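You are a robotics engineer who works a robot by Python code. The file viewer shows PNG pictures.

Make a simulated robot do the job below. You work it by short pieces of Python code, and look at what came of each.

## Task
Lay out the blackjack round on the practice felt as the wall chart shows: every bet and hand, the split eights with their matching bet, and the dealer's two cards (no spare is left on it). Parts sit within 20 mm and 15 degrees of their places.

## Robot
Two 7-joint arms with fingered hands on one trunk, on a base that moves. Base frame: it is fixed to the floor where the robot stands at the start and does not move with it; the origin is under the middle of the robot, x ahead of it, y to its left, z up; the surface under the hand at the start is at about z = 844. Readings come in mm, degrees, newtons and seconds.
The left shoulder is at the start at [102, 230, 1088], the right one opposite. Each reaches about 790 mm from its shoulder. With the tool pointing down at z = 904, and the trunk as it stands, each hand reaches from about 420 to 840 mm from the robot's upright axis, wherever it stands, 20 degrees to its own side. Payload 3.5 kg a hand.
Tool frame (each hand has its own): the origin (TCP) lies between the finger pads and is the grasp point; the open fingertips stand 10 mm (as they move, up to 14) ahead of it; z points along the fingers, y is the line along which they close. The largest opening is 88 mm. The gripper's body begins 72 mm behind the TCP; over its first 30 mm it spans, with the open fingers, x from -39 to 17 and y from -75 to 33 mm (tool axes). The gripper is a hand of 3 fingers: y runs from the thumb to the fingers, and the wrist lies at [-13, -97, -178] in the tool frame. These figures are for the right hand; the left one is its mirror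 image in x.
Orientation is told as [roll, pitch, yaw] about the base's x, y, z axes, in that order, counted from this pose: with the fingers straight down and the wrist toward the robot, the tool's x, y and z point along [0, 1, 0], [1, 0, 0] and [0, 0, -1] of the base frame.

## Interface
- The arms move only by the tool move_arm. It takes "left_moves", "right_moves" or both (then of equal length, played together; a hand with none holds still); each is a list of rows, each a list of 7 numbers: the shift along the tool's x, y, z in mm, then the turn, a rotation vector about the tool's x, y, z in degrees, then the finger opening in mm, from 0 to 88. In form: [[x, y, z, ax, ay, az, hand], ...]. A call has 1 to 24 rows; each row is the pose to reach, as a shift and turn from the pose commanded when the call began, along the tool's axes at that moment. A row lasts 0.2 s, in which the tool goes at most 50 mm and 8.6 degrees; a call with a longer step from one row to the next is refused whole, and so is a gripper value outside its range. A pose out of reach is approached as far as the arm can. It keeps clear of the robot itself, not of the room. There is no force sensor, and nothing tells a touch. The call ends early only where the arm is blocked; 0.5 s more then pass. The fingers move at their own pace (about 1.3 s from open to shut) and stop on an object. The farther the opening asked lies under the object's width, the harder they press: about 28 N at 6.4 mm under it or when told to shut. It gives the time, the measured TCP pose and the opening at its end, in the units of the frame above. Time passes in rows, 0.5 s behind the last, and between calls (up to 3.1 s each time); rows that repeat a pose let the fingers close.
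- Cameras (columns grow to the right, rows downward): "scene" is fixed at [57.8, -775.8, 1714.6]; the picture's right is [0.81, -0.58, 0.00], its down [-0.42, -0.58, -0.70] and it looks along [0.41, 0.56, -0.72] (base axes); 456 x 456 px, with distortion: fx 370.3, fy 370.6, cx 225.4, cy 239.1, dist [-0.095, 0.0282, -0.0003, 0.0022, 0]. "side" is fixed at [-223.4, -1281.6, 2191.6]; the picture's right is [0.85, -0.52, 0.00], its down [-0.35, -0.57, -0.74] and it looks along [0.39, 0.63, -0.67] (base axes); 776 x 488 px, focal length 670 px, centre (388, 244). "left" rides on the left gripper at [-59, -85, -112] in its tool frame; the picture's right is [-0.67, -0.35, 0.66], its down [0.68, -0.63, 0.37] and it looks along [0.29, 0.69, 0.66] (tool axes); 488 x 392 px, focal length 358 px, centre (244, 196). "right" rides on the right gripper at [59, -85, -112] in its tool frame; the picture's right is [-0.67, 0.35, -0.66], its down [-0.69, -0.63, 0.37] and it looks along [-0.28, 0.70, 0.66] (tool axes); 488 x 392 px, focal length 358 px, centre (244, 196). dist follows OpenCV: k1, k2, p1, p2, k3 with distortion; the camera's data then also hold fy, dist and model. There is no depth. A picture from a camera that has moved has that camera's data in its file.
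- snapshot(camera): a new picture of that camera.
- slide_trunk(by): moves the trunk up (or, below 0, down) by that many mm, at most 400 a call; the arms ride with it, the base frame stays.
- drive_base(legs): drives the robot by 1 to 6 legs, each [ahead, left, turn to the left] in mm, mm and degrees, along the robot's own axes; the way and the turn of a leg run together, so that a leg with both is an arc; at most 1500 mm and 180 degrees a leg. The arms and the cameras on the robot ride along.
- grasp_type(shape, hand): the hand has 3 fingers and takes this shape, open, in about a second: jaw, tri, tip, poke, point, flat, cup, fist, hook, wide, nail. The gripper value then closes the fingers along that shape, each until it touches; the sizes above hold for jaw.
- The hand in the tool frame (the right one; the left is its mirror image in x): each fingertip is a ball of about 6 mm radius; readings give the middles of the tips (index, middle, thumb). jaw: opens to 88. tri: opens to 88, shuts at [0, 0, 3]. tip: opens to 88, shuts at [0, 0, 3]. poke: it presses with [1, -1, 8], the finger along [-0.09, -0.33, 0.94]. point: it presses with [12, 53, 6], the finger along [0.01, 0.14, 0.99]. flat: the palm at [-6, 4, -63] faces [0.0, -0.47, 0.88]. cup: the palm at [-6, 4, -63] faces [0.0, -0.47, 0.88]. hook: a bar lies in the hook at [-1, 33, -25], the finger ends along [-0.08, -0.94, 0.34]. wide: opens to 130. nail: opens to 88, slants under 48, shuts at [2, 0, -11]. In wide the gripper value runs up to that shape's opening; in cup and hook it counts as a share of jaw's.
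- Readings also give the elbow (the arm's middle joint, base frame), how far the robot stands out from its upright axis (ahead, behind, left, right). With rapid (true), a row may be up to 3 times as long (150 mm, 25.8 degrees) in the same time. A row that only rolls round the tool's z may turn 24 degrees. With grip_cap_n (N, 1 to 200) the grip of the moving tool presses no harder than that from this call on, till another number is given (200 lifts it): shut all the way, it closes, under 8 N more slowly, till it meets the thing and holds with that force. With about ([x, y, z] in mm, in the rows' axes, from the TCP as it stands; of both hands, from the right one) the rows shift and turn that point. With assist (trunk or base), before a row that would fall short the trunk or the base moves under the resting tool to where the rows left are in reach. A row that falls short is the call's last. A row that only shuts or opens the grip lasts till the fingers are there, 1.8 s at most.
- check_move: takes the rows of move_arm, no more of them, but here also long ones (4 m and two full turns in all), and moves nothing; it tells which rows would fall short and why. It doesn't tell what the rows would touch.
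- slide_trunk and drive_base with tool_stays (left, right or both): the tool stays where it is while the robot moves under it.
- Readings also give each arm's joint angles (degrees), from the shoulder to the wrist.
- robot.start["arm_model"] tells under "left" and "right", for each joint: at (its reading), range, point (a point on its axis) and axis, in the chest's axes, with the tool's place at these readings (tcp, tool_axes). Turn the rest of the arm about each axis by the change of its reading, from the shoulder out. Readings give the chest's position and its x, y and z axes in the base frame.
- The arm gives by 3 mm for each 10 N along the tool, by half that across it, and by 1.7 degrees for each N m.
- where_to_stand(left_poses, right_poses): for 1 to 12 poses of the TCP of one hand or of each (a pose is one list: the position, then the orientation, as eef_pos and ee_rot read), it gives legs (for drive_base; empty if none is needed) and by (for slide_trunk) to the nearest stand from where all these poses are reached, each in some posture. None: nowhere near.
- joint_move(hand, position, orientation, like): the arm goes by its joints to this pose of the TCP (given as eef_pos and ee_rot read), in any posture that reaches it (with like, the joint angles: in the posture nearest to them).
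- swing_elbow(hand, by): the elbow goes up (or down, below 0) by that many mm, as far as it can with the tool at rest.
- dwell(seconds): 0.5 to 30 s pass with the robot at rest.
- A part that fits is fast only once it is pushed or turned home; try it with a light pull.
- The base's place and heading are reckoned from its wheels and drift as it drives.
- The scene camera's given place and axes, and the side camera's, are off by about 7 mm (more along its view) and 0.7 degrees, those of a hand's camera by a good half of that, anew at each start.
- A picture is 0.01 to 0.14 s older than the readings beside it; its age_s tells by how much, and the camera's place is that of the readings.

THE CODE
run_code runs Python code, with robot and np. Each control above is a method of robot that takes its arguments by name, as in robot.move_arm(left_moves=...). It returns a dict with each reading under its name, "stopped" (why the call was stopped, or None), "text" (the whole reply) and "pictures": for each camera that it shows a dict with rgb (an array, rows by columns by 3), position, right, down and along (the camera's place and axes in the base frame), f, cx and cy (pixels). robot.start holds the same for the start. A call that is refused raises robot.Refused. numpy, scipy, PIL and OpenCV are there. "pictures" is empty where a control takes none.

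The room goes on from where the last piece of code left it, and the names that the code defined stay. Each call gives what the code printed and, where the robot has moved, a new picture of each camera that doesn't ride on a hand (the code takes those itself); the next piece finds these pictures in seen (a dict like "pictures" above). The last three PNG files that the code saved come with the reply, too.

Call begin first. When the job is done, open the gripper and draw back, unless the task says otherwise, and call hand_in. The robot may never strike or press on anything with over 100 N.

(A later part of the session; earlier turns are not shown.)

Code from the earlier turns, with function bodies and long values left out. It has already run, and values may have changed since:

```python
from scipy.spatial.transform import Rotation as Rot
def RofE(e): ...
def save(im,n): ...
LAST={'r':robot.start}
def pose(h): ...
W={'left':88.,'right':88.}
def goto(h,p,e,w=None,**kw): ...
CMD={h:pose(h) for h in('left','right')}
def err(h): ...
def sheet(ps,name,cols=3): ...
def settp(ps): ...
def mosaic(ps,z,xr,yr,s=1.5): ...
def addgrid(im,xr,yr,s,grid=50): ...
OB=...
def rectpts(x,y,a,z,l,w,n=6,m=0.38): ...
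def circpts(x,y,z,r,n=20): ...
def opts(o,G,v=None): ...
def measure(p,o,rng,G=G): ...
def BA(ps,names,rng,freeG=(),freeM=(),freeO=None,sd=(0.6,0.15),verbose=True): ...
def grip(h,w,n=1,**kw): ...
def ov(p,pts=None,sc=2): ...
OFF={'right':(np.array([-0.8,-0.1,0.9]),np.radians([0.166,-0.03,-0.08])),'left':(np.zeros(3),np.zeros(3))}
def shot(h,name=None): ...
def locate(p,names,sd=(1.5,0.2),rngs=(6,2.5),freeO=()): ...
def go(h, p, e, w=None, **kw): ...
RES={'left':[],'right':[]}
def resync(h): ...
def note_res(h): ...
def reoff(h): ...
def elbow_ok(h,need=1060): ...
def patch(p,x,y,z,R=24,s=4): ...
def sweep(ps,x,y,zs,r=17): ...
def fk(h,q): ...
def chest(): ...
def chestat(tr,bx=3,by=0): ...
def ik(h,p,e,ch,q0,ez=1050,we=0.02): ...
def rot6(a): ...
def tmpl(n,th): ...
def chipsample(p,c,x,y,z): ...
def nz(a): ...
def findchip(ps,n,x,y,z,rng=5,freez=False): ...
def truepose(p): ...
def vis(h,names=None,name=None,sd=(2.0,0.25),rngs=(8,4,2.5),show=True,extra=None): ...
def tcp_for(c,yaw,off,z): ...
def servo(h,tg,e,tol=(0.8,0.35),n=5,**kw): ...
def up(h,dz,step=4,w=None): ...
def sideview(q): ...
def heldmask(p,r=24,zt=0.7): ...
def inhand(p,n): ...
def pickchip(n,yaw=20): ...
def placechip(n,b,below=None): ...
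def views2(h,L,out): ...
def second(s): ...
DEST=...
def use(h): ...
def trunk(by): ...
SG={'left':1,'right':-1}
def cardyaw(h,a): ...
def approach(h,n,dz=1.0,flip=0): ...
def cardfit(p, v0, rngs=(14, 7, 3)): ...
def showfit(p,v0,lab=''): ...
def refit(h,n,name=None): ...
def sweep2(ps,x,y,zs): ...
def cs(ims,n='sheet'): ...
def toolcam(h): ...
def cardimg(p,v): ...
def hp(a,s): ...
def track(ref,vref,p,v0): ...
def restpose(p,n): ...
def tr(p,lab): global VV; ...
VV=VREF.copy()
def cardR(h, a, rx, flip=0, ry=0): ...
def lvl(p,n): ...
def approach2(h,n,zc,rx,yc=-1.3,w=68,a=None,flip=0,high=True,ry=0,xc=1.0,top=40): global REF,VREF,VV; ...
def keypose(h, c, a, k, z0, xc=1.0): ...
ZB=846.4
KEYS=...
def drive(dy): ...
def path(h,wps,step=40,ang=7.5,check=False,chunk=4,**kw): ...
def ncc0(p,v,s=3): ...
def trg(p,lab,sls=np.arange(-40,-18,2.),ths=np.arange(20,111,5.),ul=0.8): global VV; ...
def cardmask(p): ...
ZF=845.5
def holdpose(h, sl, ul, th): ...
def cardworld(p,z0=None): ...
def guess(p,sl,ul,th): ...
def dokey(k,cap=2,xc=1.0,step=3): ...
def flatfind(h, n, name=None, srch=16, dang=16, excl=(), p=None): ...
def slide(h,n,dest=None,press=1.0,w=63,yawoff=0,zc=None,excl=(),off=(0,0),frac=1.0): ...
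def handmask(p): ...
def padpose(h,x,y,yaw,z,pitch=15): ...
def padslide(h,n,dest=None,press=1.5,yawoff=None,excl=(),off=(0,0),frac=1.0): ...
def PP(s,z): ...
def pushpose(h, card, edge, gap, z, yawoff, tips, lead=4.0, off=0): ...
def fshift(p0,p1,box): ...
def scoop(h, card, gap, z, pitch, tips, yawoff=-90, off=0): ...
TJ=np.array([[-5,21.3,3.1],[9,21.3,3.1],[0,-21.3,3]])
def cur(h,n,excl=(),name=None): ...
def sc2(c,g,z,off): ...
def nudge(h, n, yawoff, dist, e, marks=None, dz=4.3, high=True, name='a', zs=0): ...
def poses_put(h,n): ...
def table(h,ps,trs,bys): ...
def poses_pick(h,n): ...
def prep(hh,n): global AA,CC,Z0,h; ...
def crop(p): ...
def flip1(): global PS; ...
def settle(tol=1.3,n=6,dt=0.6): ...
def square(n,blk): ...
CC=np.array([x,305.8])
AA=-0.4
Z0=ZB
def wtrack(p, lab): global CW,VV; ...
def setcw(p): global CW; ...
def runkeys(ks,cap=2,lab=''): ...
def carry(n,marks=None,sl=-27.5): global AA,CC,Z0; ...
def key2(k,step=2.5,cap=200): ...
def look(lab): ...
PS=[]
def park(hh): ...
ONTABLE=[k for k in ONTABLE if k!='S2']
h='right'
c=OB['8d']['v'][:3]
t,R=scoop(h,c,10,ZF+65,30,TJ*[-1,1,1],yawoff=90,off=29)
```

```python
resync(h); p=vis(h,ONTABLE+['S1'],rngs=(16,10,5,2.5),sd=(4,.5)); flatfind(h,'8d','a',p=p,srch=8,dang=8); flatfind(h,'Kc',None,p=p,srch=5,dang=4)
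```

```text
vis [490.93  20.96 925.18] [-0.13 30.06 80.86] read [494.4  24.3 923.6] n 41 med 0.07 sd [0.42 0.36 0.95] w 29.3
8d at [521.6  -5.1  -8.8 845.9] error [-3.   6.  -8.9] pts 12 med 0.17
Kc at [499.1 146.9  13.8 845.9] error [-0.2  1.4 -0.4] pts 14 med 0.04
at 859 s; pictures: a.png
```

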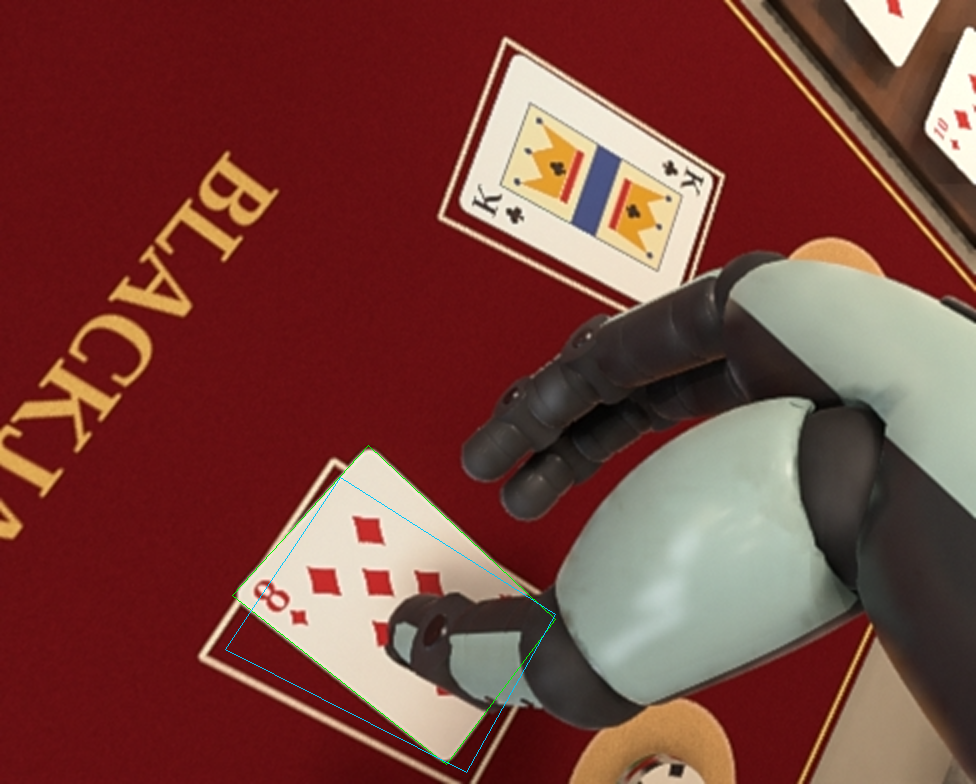

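```python
def vis0(h):
    # wide search first, without the cards that lie within printed boxes
    vis(h,[k for k in ONTABLE if not(k in DEST and OB[k]['v'][3]<850)],rngs=(20,12,6),sd=(4,.5),show=False,extra=cardmask if W[h]==0 else None)
    return vis(h,rngs=(4,2.5),extra=cardmask if W[h]==0 else None)
nudge(h,'8d',90,12.5,36,ONTABLE+['S1'],high=False)
```

```text
vis [493.47  20.41 870.25] [-3.000e-02  3.005e+01  8.115e+01] read [495.4  24.7 868.7] n 34 med 0.14 sd [0.24 0.29 0.76] w 29.3
8d at [ 5.197e+02 -1.300e+01 -1.000e-01  8.459e+02] error [-5.  -1.9 -0.3] pts 12 med 0.11
at 868 s; pictures: scene, side, a.png
```

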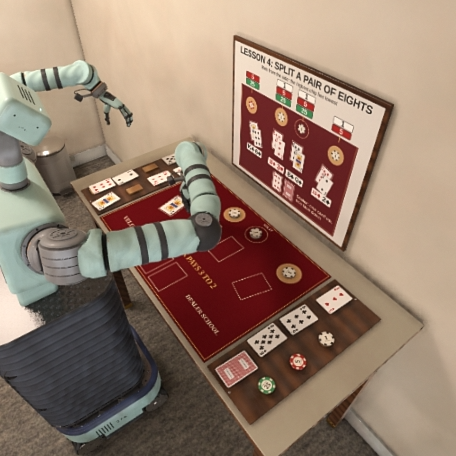

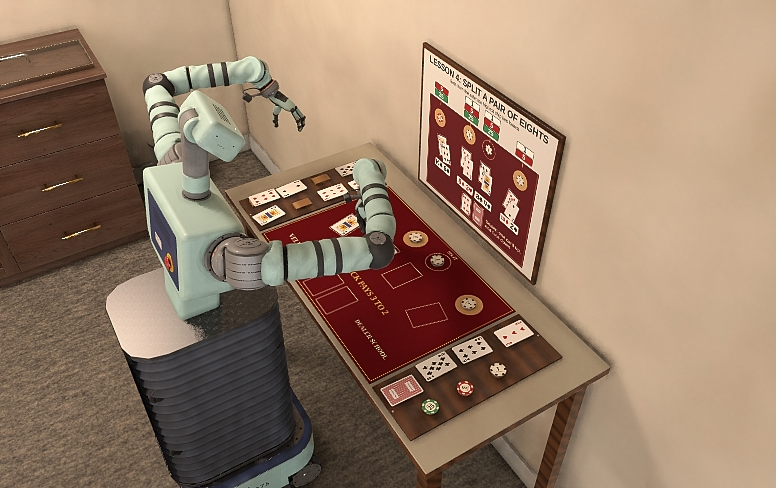

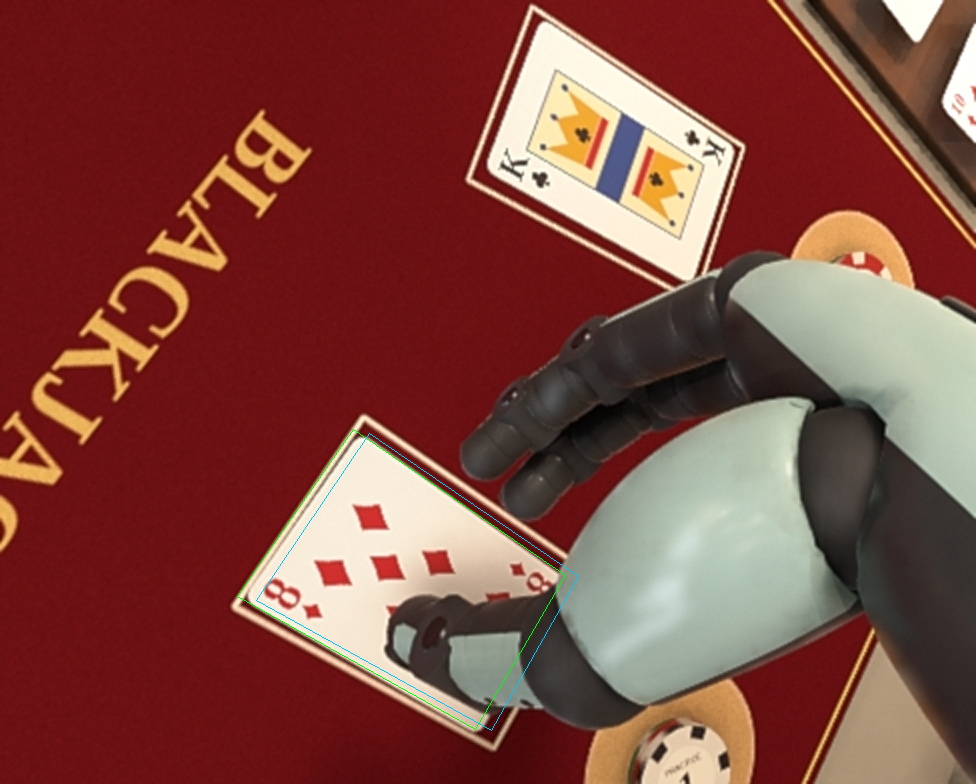

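```python
OB['8d']['v'][0]=521.0; ONTABLE+=['8d']
def prep(hh,n,blk=None):
    global h,CC,AA,Z0
    h=hh; use(h); x,y,a,z=OB[n]['v']
    if CMD[h][0][2]<935: up(h,940-CMD[h][0][2],25)
    R=cardR(h,a,-0.2,0,0); go(h,[x,y,945],R,68,step=35,grip_cap_n=200); elbow_ok(h,1075); vis0(h)
    go(h,[x,y,900],R,step=20); vis(h,show=False); refit(h,n)
    x,y,a,z=OB[n]['v']; p=approach2(h,n,-0.6,-0.2,yc=0,w=68,xc=1,a=a,high=False,top=30)
    CC=np.array([x,y]); AA=a; Z0=ZB; save(ov(p),'a'); setcw(p)
    t,R,w=keypose(h,CC,AA,(-32.5,7.9,8,19.5),Z0); print(path(h,[(t-OFF[h][0],R,68)],check=True)['text'][:60],LAST['r'][h+'_joint angles'])
    return p
go(h,[500,-100,985],[0,0,88],68,step=30); drive(-345)
p=prep('right','6c')
```

```text
[1.2, -278.2, -0.2] [566.0, 230.0, 594.0, 512.0] chest axes: [[0.9856, -0.0019, -0.1694], [0.0014, 1.0, -0.0032], [0.1694, 0.0029, 0.9856]]
elbow 1057.5 -> 1116.4 (array([-0.4, -3.2,  0.7]), array([-0.01, -0.2 , -0.04]))
vis [ 525.9  -463.16  946.03] [2.0e-02 1.2e-01 8.6e+01] read [ 528.2 -464.1  945.7] n 80 med 0.1 sd [0.22 0.13 0.45] w 70.1
6c was [ 528.6 -460.9   -4.   856.7] now [ 529.1 -461.   857. ] -3.9 tilt 0.4 41 0.03
rest pose in tool [-1.25  0.22 -0.39  0.1  -0.04  0.03] cardfit [-1.3   0.28 -0.25  0.23  0.2   0.02] elbow 1065.2
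every row is in reach
right fingertips at the last pose, as  [66.0, 59.7, -58.7, 87.1, 128.7, -71.9, -36.3]
at 879 s; pictures: scene, side, a.png
```

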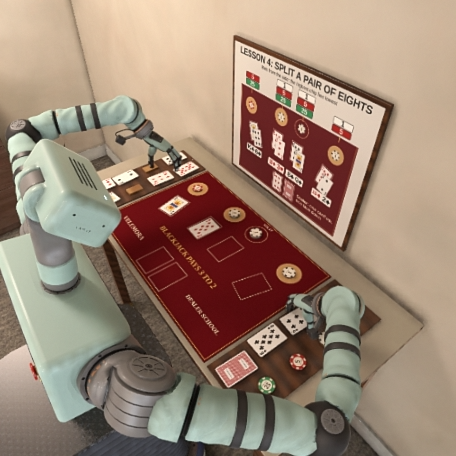

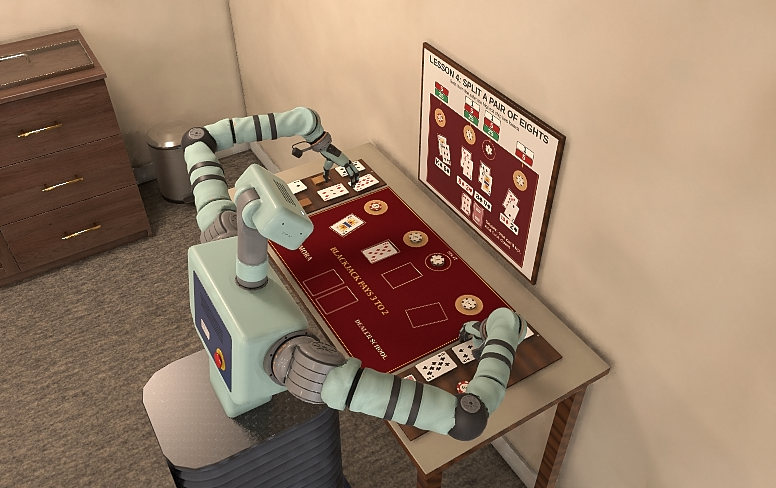

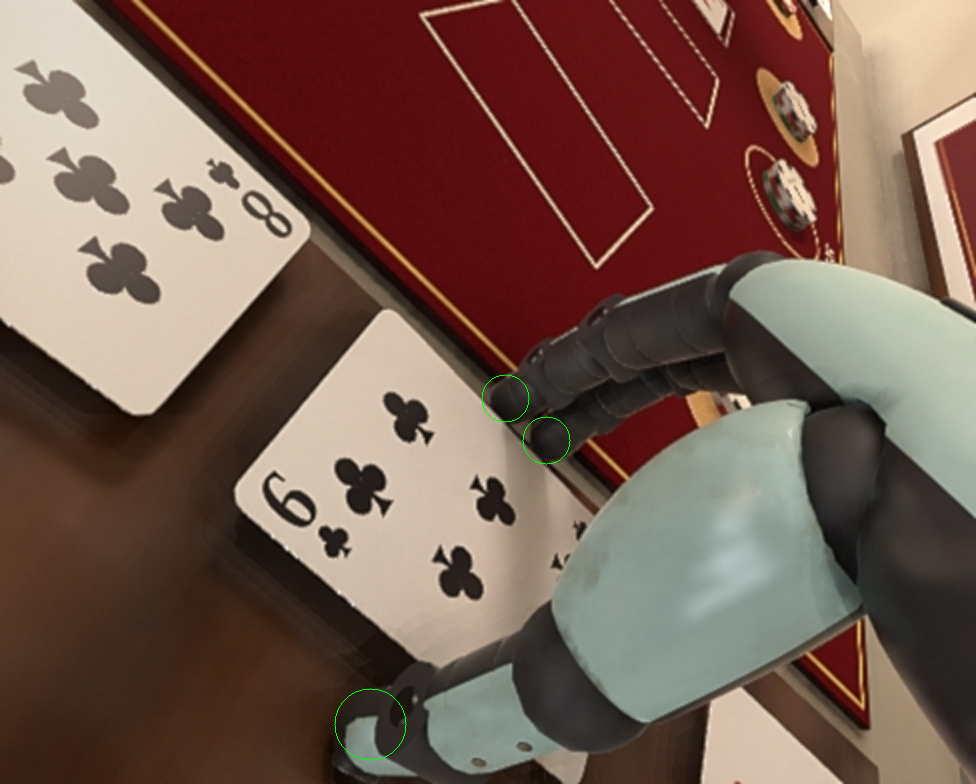

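```python
K2=KEYS[:5]+[(-32.5,7.8,16.5,19),(-32.3,8.5,12.5,19.3),(-31.5,10.5,6,20.5),(-31,13,1,21.5),(-31,15,-5,21.5),(-30,17.5,-11,21)]
def runkeys(ks,cap=2):
    for i,k in enumerate(ks):
        dokey(k,cap=cap); settle(); p=shot(h); PS.append(p); c=wtrack(p,str(k))
        if c<.6 or p['w']-W[h]>6: print('STOP'); return False
    return True
def crop(p): return p['rgb'][110:392,150:450] if p['hand']=='left' else p['rgb'][110:392,38:338]
PS=[]; ok=runkeys(K2[:5]); sheet([crop(q) for q in PS],'sheet',3)
```

```text
(-35.5, 7.2, 35, 6.8) ncc 1.0 w 60.2 / 58.5   world: low edge [-29.    9.6] high edge [28.2  9.4] tilt -0.2 along 0.8 thumb [-36.1   7.5] fingers [35.   6.3] [35.8  6. ]
(-34, 7.3, 30.5, 6.9) ncc 0.99 w 53.2 / 52.5   world: low edge [-27.6  10.7] high edge [29.1 18.4] tilt 7.8 along 2.1 thumb [-33.3   7.1] fingers [30.2  5.8] [32.8  6.4]
(-33.5, 7.5, 27, 7.2) ncc 0.99 w 48.5 / 48.5   world: low edge [-27.4   7.7] high edge [26.5 26.5] tilt 19.1 along 3.0 thumb [-34.2   6.9] fingers [27.1  6.3] [27.6  7.2]
(-33, 7.7, 23.5, 15) ncc 0.98 w 44.6 / 45.0   world: low edge [-28.1   5.4] high edge [19.7 36.5] tilt 33.0 along 2.6 thumb [-33.1   8.2] fingers [23.1 14.8] [24.1 15. ]
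(-33, 7.8, 19.5, 19) ncc 0.98 w 41.4 / 41.7   world: low edge [-31.3   2.7] high edge [15.6 35.2] tilt 34.6 along 3.1 thumb [-33.1   9.3] fingers [20.7 18.5] [19.9 19. ]
at 887 s; pictures: scene, side, sheet.png
```

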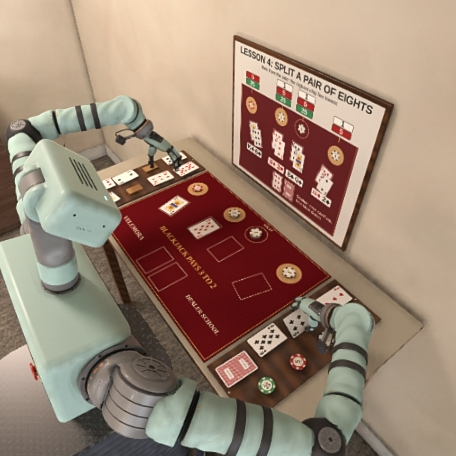

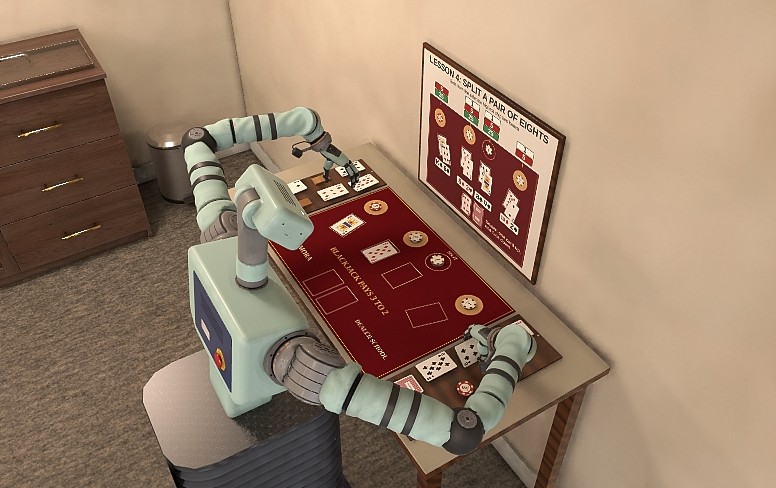

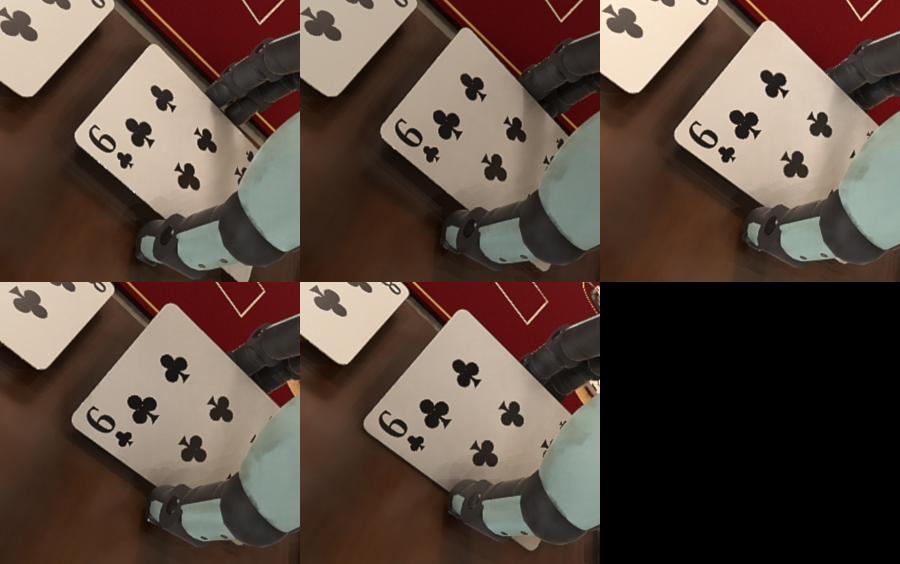

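```python
def finish():
    ok=runkeys([(-28.5,20.5,-16.5,20.5)],cap=4)
    if not ok: return False
    grip(h,0,3,grip_cap_n=4); settle(); p=shot(h); PS.append(p); wtrack(p,'shut')
    up(h,15,5); p=shot(h); PS.append(p); return tr(p,'lift')>.8
PS=[]; ok=runkeys(K2[5:]) and finish(); print(ok,LAST['r'][h+'_elbow']); sheet([crop(q) for q in PS],'sheet',5)
```

```text
(-32.5, 7.8, 16.5, 19) ncc 0.97 w 38.2 / 38.3   world: low edge [-31.9   1.7] high edge [13.1 36.9] tilt 37.9 along 2.7 thumb [-32.2   8.2] fingers [15.7 17.9] [17.4 18.9]
(-32.3, 8.5, 12.5, 19.3) ncc 0.96 w 33.0 / 34.1   world: low edge [-30.1   2.2] high edge [ 9.2 43.6] tilt 46.4 along 2.7 thumb [-31.5   9.3] fingers [12.5 18.9] [12.8 19.2]
(-31.5, 10.5, 6, 20.5) ncc 0.97 w 26.5 / 26.8   world: low edge [-28.5   2.9] high edge [ 3.9 50. ] tilt 55.4 along 3.4 thumb [-29.9  12. ] fingers [ 5.7 19.6] [ 6.8 20.3]
(-31, 13, 1, 21.5) ncc 0.96 w 22.5 / 21.1   world: low edge [-28.8   2.7] high edge [-0.5 52.3] tilt 60.2 along 2.7 thumb [-28.9  14.1] fingers [ 0.6 21.3] [ 2.4 21.7]
(-31, 15, -5, 21.5) ncc 0.96 w 16.0 / 14.8   world: low edge [-29.7   2.3] high edge [-4.7 53.7] tilt 63.8 along 2.5 thumb [-30.6  14.9] fingers [-3.1 22. ] [-2.  21.6]
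(-30, 17.5, -11, 21) ncc 0.96 w 8.0 / 7.3   world: low edge [-29.8   1.8] high edge [-9.4 55.1] tilt 68.7 along 2.0 thumb [-31.3  17.1] fingers [-10.7  20.6] [-10.3  21.6]
(-28.5, 20.5, -16.5, 20.5) ncc 0.93 w 0.0 / 0   world: low edge [-24.5   4.6] high edge [-19.8  61.6] tilt 85.2 along 1.3 thumb [-26.4  21.5] fingers [-17.7  19.6] [-16.   20.2]
shut ncc 0.95 w 0.0 / 0   world: low edge [-25.1   3.9] high edge [-19.2  60.8] tilt 83.9 along 1.9 thumb [-26.4  21.5] fingers [-19.2  18.9] [-16.8  20.7]
lift v [  0.91   0.15  -8.95 -83.77   1.9   -4.28] ncc 0.95 finger edge y,z [  3.2 -37.4] thumb edge [-2.9 19.5] w 0.0 tips [[2.9, 4.2], [5.3, 2.4], [-4.3, 1.6]]
True [288.7, -730.8, 1087.4]
at 896 s; pictures: scene, side, sheet.png
```

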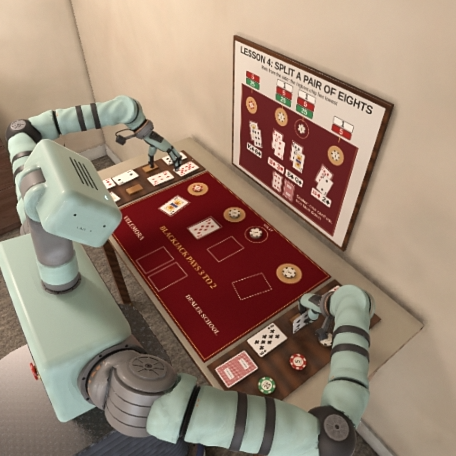

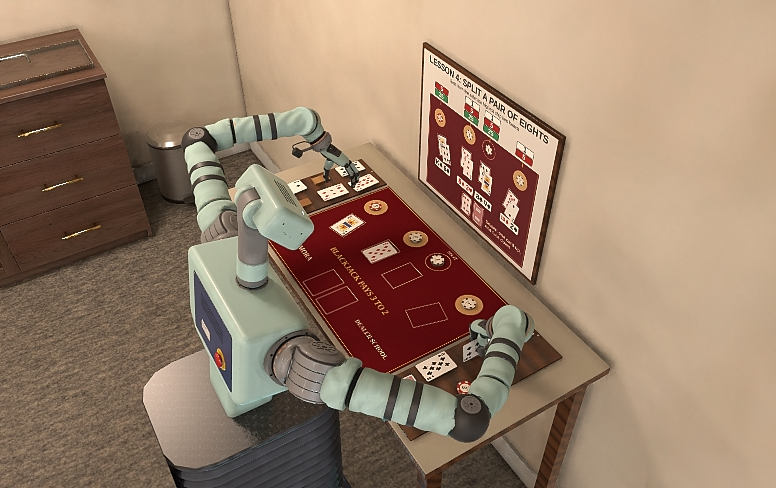

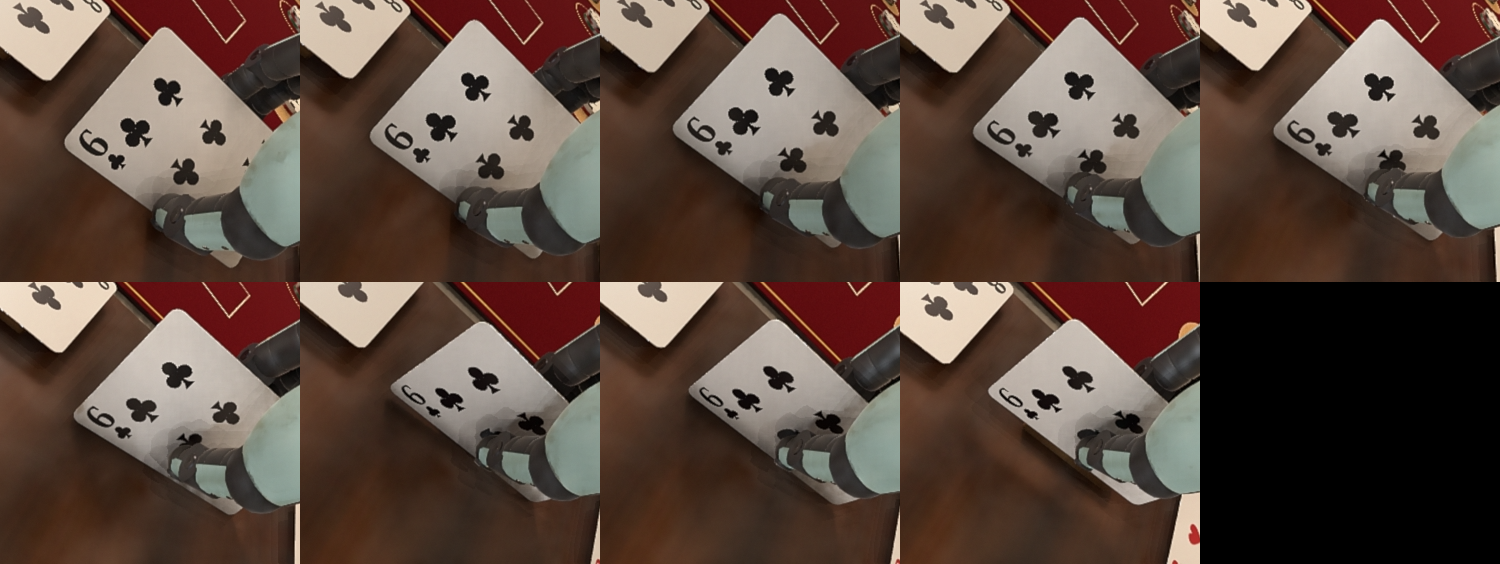

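```python
def cardworld(p,z0=None):
    z0=Z0 if z0 is None else z0
    t,R=truepose(p); Rc=R@Rot.from_rotvec(np.radians(VV[3:])).as_matrix(); c=t+R@VV[:3]; B=RofE([0,0,cardyaw(h,AA)]); ey=B[:,1]
    su=lambda X:np.array([(X[:2]-CC)@ey[:2],X[2]-z0]).round(1)
    tips=[su(t+R@q) for q in p['tips']]; yw=(np.degrees(np.arctan2(Rc[1,0],Rc[0,0]))+90)%180-90
    print('  low',su(c-28.6*Rc[:,1]),'high',su(c+28.6*Rc[:,1]),'tilt',round(np.degrees(np.arcsin(Rc[2,1])),1),'along',round((c[:2]-CC)@B[:2,0],1),'yaw',round(yw,1),'th',tips[2],'f',tips[0],tips[1])
def carry(n,marks=None,sl=-27.5,ds=5.0,da=7.0,dx=2.0):
    global CC,AA,Z0
    a=DEST[n][2]; ey=RofE([0,0,cardyaw(h,a)])[:2,1]; CC=np.array(DEST[n][:2])+ds*ey+dx*np.array([np.cos(np.radians(a)),np.sin(np.radians(a))]); AA=a+da*SG[h]; Z0=ZF; marks=marks or ONTABLE
    if CMD[h][0][2]<940: up(h,945-CMD[h][0][2],20)
    go(h,*holdpose(h,sl,80,78),step=30); elbow_ok(h,1075); p=vis0(h); tr(p,'over')
    go(h,*holdpose(h,sl,35,78),step=16); p=vis(h,marks,extra=cardmask,show=False,rngs=(5,2.5))
    go(h,*holdpose(h,sl,12,78),step=10); p=vis(h,marks,extra=cardmask,show=False,rngs=(4,2.5))
    go(h,*holdpose(h,sl,5,78),step=4); p=vis(h,marks,extra=cardmask,name='a',rngs=(4,2.5)); tr(p,'low'); cardworld(p); print(LAST['r'][h+'_elbow']); return p
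ONTABLE=[k for k in ONTABLE if k!='6c']
up(h,70,20); go(h,[500,-380,965],[0,0,95],step=30); drive(400); vis0(h)
p=carry('6c')
```

```text
[1.1, 119.2, 0.1] [579.0, 230.0, 593.0, 475.0] chest axes: [[0.9854, 0.0024, -0.17], [-0.0028, 1.0, -0.002], [0.17, 0.0025, 0.9854]]
vis [503.75  23.06 963.24] [ 0.47  0.38 95.18] read [504.7  20.5 962.2] n 42 med 0.23 sd [0.37 0.22 1.16] w 0.0
vis [479.03 102.78 944.19] [ 0.89  5.95 92.77] read [480.1 100.1 942.7] n 38 med 0.11 sd [0.41 0.2  0.81] w 0.0
over v [  0.72   0.91  -8.43 -83.39   2.52  -4.65] ncc 0.885 finger edge y,z [  4.1 -36.8] thumb edge [-2.3 20. ] w 0.0 tips [[2.9, 4.2], [5.3, 2.4], [-4.3, 1.6]]
vis [480.24 102.31 870.22] [ 0.78  5.34 92.39] read [482.  100.1 869.1] n 14 med 0.07 sd [0.81 1.61 1.08] w 0.0
low v [  0.51  -0.1   -8.34 -84.48   3.88  -6.07] ncc 0.953 finger edge y,z [  2.6 -36.8] thumb edge [-2.8 20.1] w 0.0 tips [[2.9, 4.2], [5.3, 2.4], [-5.7, 3.0]]
  low [-28.2   4.9] high [-17.6  61.1] tilt 79.3 along -0.2 yaw 8.9 th [-29.5  22.3] f [-20.7  20.3] [-19.4  21.7]
[357.2, -233.1, 1075.9]
at 906 s; pictures: scene, side, a.png
```

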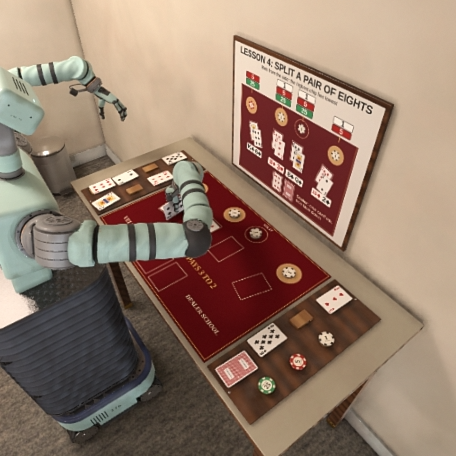

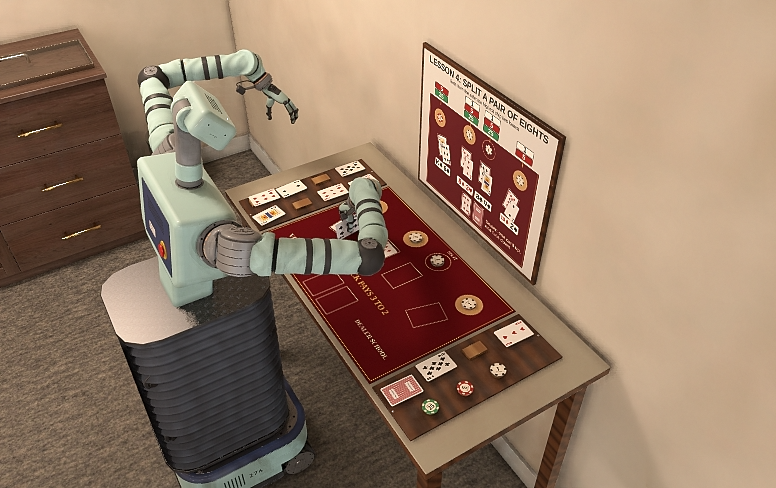

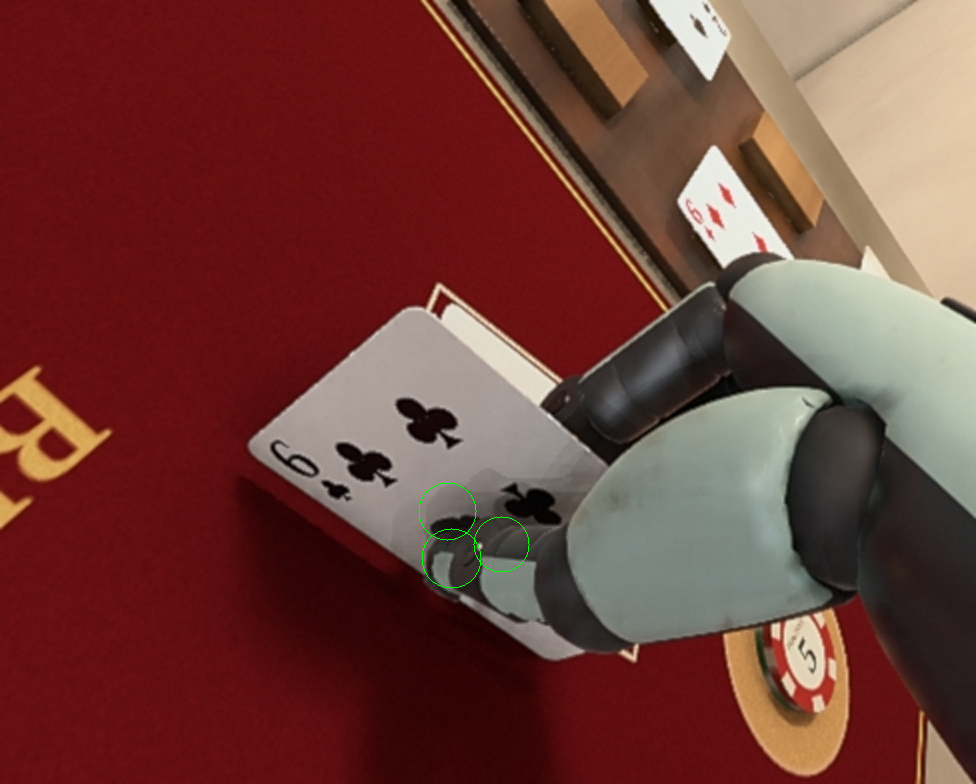

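```python
def lay1(ut=4.9,uf=9.5,ul=0):
    global PS
    PS=[]
    go(h,*holdpose(h,-28,ul,78),step=1.5); p=shot(h); setcw(p)
    t,R=CMD[h]; path(h,[(t+2*R[:,1],R,4)]); settle(); look('loose')
    for k in[(-32,15,-12.8,15.5),(-32.5,10,-11,12),(-32.3,ut,-7,uf-.2),(-32.2,ut,-1,uf),(-32,ut,5,uf),(-32,ut,11,uf)]:
        key2(k,step=2); look(str(k))
    sheet([crop(q) for q in PS],'sheet',4)
lay1()
```

```text
loose ncc 0.97 w 0.0 / 4  low [-30.9  -0.6] high [-9.1 52.2] tilt 67.5 along -0.1 yaw 13.9 th [-30.3  17.6] f [-14.5  14. ] [-14.7  15.2]
(-32, 15, -12.8, 15.5) ncc 0.98 w 4.7 / 7.2  low [-33.   -1.4] high [-5.8 48.7] tilt 61.3 along 0.5 yaw 16.5 th [-32.5  14.6] f [-12.2  14. ] [-13.2  15.5]
(-32.5, 10, -11, 12) ncc 0.98 w 4.7 / 7.2  low [-28.2  -1.3] high [-7.9 52.1] tilt 68.8 along 0.7 yaw 19.2 th [-31.8   9.7] f [-11.5  10.5] [-12.6  11.9]
(-32.3, 4.9, -7, 9.3) ncc 0.98 w 13.0 / 13.7  low [-28.   -2.8] high [-7.1 50.3] tilt 68.2 along 0.5 yaw 20.1 th [-32.7   5.7] f [-6.3  8.4] [-7.3  9. ]
(-32.2, 4.9, -1, 9.5) ncc 0.98 w 20.0 / 19.5  low [-29.5  -2.5] high [-0.5 46.5] tilt 59.0 along 1.4 yaw 19.5 th [-33.    4.7] f [-0.6  8.2] [-1.5  9.3]
(-32, 4.9, 5, 9.5) ncc 0.98 w 25.8 / 25.3  low [-30.4  -2.3] high [ 6.5 40.7] tilt 48.8 along 2.1 yaw 19.1 th [-32.5   5.8] f [5.3 7.8] [4.5 8.9]
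(-32, 4.9, 11, 9.5) ncc 0.98 w 31.9 / 31.2  low [-32.8  -2.7] high [11. 33.] tilt 38.7 along 2.0 yaw 18.5 th [-34.4   3.6] f [10.4  9.5] [11.1  8.9]
at 916 s; pictures: scene, side, sheet.png
```

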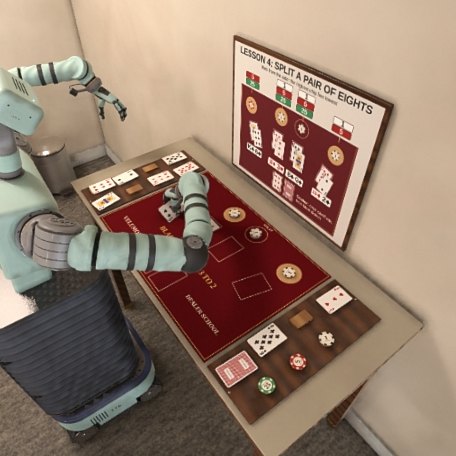

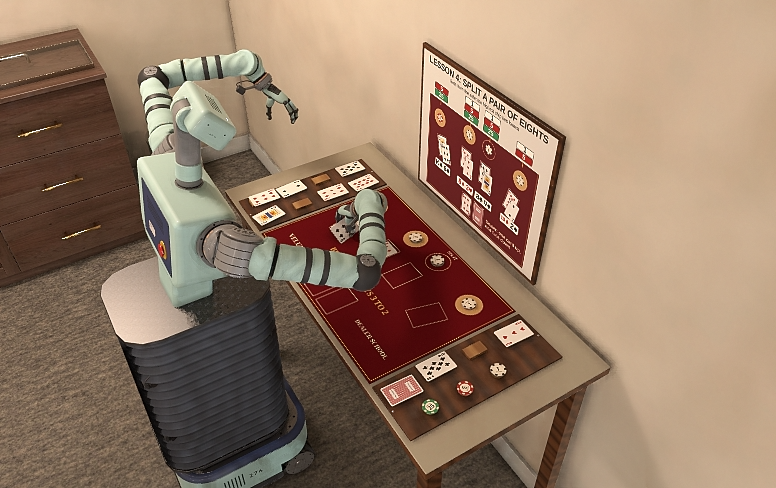

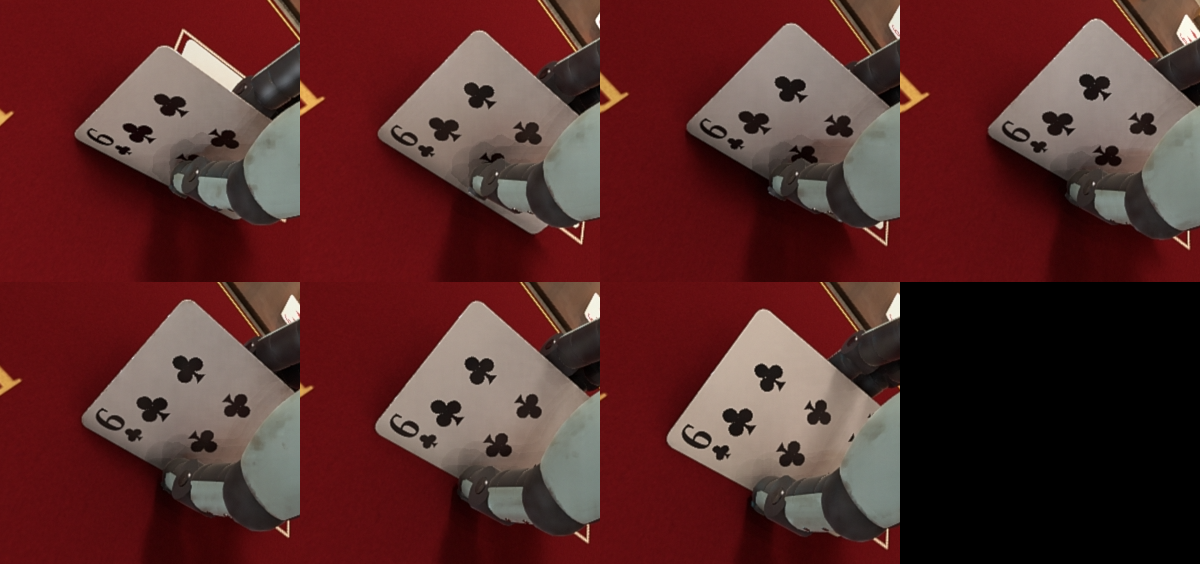

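```python
def lay2(n,ut=4.9,uf=9.5,z=845.9,excl=()):
    global PS
    PS=[]
    for s in(17,23,29,35,40):
        key2((-32,ut,s,uf),step=1.5); c=look(str(s))
    p=PS[-1]; t,R=truepose(p); Rc=R@Rot.from_rotvec(np.radians(VV[3:])).as_matrix(); cc=t+R@VV[:3]; yw=(np.degrees(np.arctan2(Rc[1,0],Rc[0,0]))+90)%180-90
    key2((-35,ut+5,43,uf+3),step=2); up(h,60,15)
    OB[n]['v']=np.array([cc[0],cc[1],yw,z]) if c>.6 else np.array([*DEST[n],z]); print('tracker',OB[n]['v'].round(1))
    flatfind(h,n,'a',excl=excl,srch=4 if c>.6 else 14,dang=4 if c>.6 else 14)
    sheet([crop(q) for q in PS],'sheet',3)
AA-=2.5
lay2('6c',z=846.4,excl=('Kc',))
```

```text
17 ncc 0.98 w 38.7 / 37.2  low [-33.8  -2.9] high [15.3 24.4] tilt 28.5 along 2.0 yaw 17.3 th [-35.2   4.2] f [17.1  8.5] [18.3  8.1]
23 ncc 0.98 w 43.2 / 43.2  low [-34.1  -2.7] high [18.7 16.5] tilt 19.6 along 1.9 yaw 16.2 th [-34.1   5.5] f [22.4  8.2] [24.   8.2]
29 ncc 0.98 w 51.8 / 49.2  low [-34.   -3.2] high [20.4 10.4] tilt 13.7 along 2.0 yaw 16.2 th [-33.2   4.5] f [29.4  7.6] [29.   8.1]
35 ncc 0.98 w 56.3 / 55.2  low [-28.6  -1.6] high [28.4 -1.2] tilt 0.3 along -0.7 yaw 10.2 th [-34.3   5.2] f [34.7  8.2] [35.1  7.4]
40 ncc 0.98 w 63.0 / 60.1  low [-28.4  -1.2] high [28.5 -1.1] tilt 0.1 along -0.8 yaw 10.2 th [-36.4   5.2] f [40.9  8.8] [40.4  8.3]
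tracker [477.6 125.8  10.2 846.4]
6c at [477.1 125.3  10.4 846.4] error [ 1.1  4.9 -3.8] pts 13 med 0.03
at 923 s; pictures: scene, side, a.png, sheet.png
```

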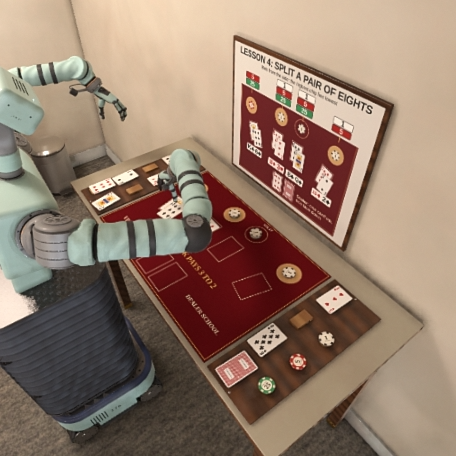

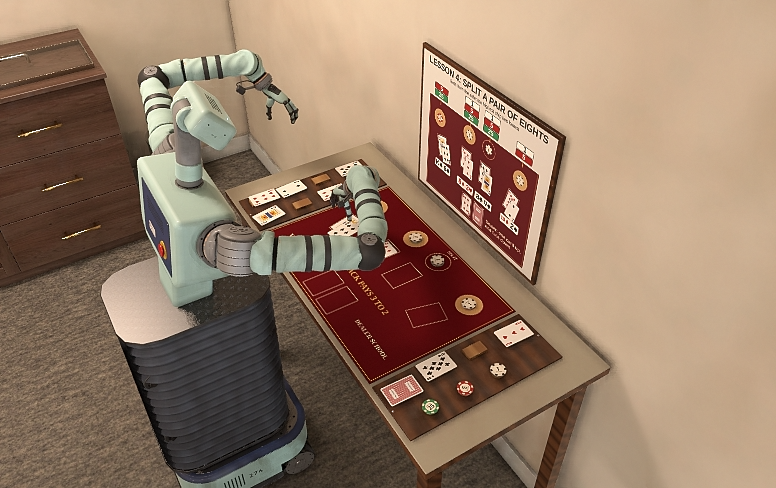

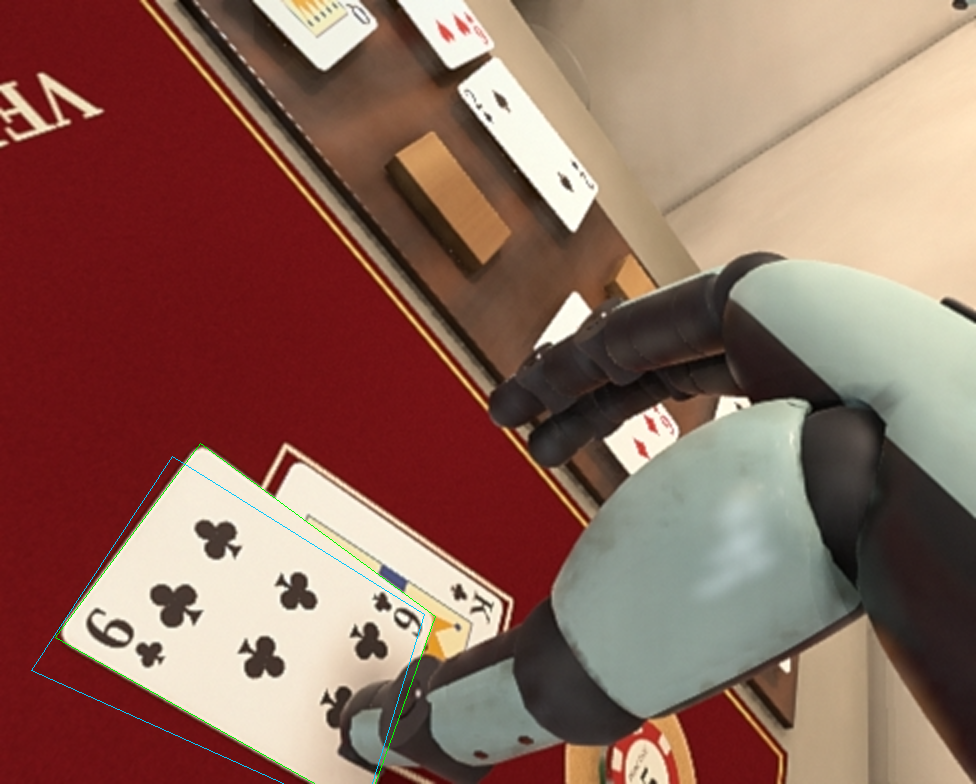

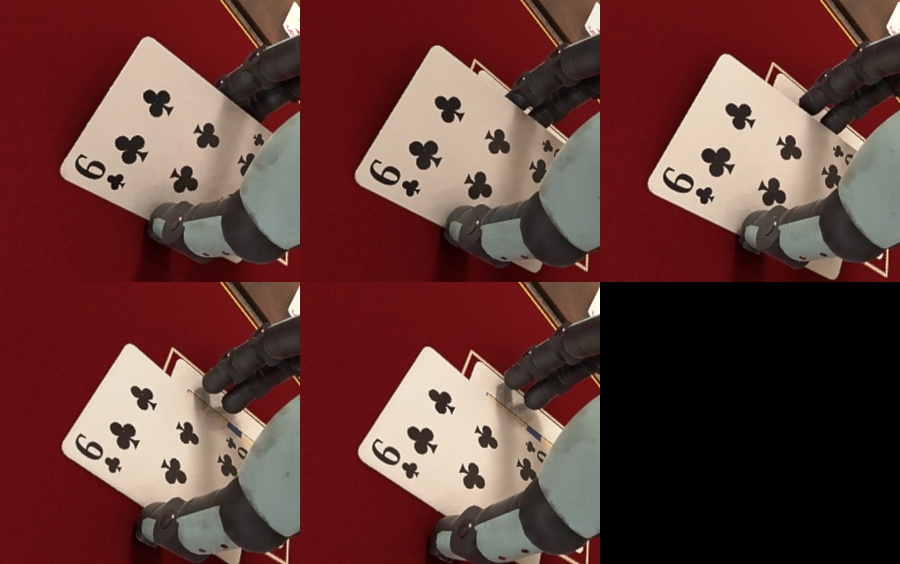

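```python
ONTABLE+=['6c']
by=LAST['r']['robot x, y, heading'][1]
go(h,[540,by-150,1030],[0,0,88],68,step=35); drive(-350-by); trunk(-50); print(pose('left')[0],pose('right')[0])
p=prep('right','3h'); print(LAST['r']['right_elbow'])
```

```text
[3.3, -349.0, 0.5] [602.0, 230.0, 594.0, 490.0] chest axes: [[0.9855, 0.0047, -0.1698], [-0.0053, 1.0, -0.0028], [0.1698, 0.0036, 0.9855]]
chest [48.2, -343.9, 1071.7] elbows [126.0, 171.4, 1188.0] [339.1, -773.8, 1068.5]
[471.6  56.2 991.2] [ 543.8 -498.   980.3]
elbow 1064.5 -> 1124.7 (array([ 2.8,  0.6, -2.4]), array([0.11, 0.2 , 0.06]))
vis [ 648.64 -477.12  943.73] [ 6.000e-02 -4.000e-02  8.816e+01] read [ 656.3 -472.5  942.6] n 73 med 0.11 sd [0.21 0.14 0.47] w 71.1
3h was [ 653.5 -473.1   -1.6  856.6] now [ 653.8 -473.1  856.8] -1.5 tilt 0.3 41 0.03
rest pose in tool [-0.32  0.36  1.77 -0.08 -0.   -0.  ] cardfit [ 0.04  0.63  0.65 -0.16  0.61 -5.7 ] elbow 1040.7
every row is in reach
right fingertips at the last pose, as  [88.6, 41.3, -63.6, 50.3, 140.8, -85.7, -42.1]
[396.4, -671.2, 1040.7]
at 940 s; pictures: scene, side, a.png
```

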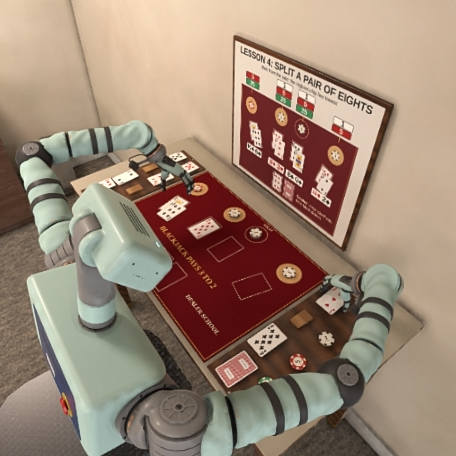

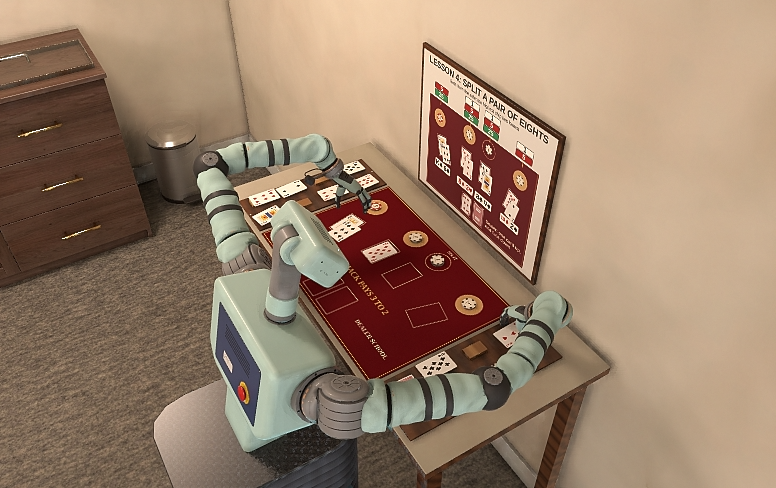

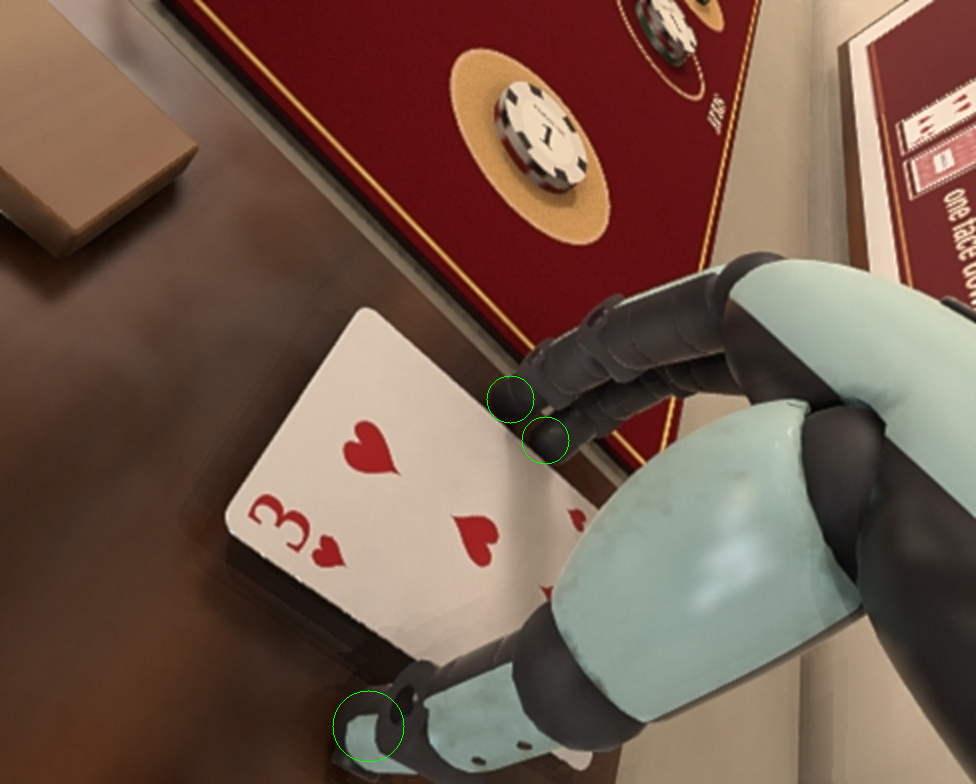

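```python
print(CMD[h][0],pose(h)[0],OFF[h], RES[h] if 'RES' in globals() else None)
p=vis(h,[k for k in ONTABLE if k!='3h'],rngs=(8,4,2.5)); OB['3h']['v'][2]=4; refit(h,'3h','a')
print(LAST['r']['chest position'],LAST['r']['robot x, y, heading'])
```

```text
[ 656.76885933 -467.22740507  851.27011634] [ 657.5 -467.9  855.8] (array([-3.26680642, -6.21441334,  7.11728209]), array([0.00513415, 0.00045625, 0.00417373])) [array([ 1.64426783,  0.37945062, -0.4       ,  0.00362488,  0.00514397,
        0.0028465 ]), array([ 2.62725072e+00, -5.58326290e-01, -1.67040610e+00,  5.95644290e-03,
        4.35440006e-03, -3.19575906e-04]), array([ 1.18548006e+00,  1.36960223e-01, -2.75676916e+00,  3.78202863e-03,
        3.65297774e-04, -7.60975282e-04]), array([ 2.51453750e+00,  5.57270911e-02, -2.76701123e+00, -5.09171466e-04,
       -1.24241837e-03,  3.09392415e-03]), array([-0.77555853, -0.24563514, -0.08988545,  0.00501877,  0.00487862,
        0.00325104]), array([ 0.2299808 , -0.72588922,  0.29023746,  0.01011073,  0.00323627,
       -0.0035524 ]), array([ 1.35244271, -0.35910811,  1.32940413,  0.00566869,  0.00239114,
       -0.00172522]), array([ 0.72954904,  0.78432436,  0.92128181,  0.00860346, -0.00140493,
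        0.00243326]), array([ 9.02812857e-01, -3.07376960e-01,  1.99899929e+00,  1.00279254e-02,
       -1.32047906e-03,  4.88027130e-03]), array([ 5.75696600e-01, -5.35123119e-01,  2.15977932e+00,  1.32277674e-02,
       -2.97593978e-04, -1.46315149e-03]), array([ 7.31140666e-01, -6.72594928e-01,  4.52988366e+00,  1.69074388e-02,
       -3.46689568e-03, -4.03869168e-03])]
vis [ 653.48 -473.71  857.94] [ 0.   -0.12 88.47] read [ 657.5 -467.9  855.8] n 20 med 0.08 sd [0.64 0.7  0.72] w 69.3
3h was [ 653.8 -473.1    4.   856.6] now [ 653.5 -473.1  857.2] 4.1 tilt 0.6 27 0.04
[48.5, -343.9, 1071.3] [3.3, -348.9, 0.5]
at 940 s; pictures: a.png
```

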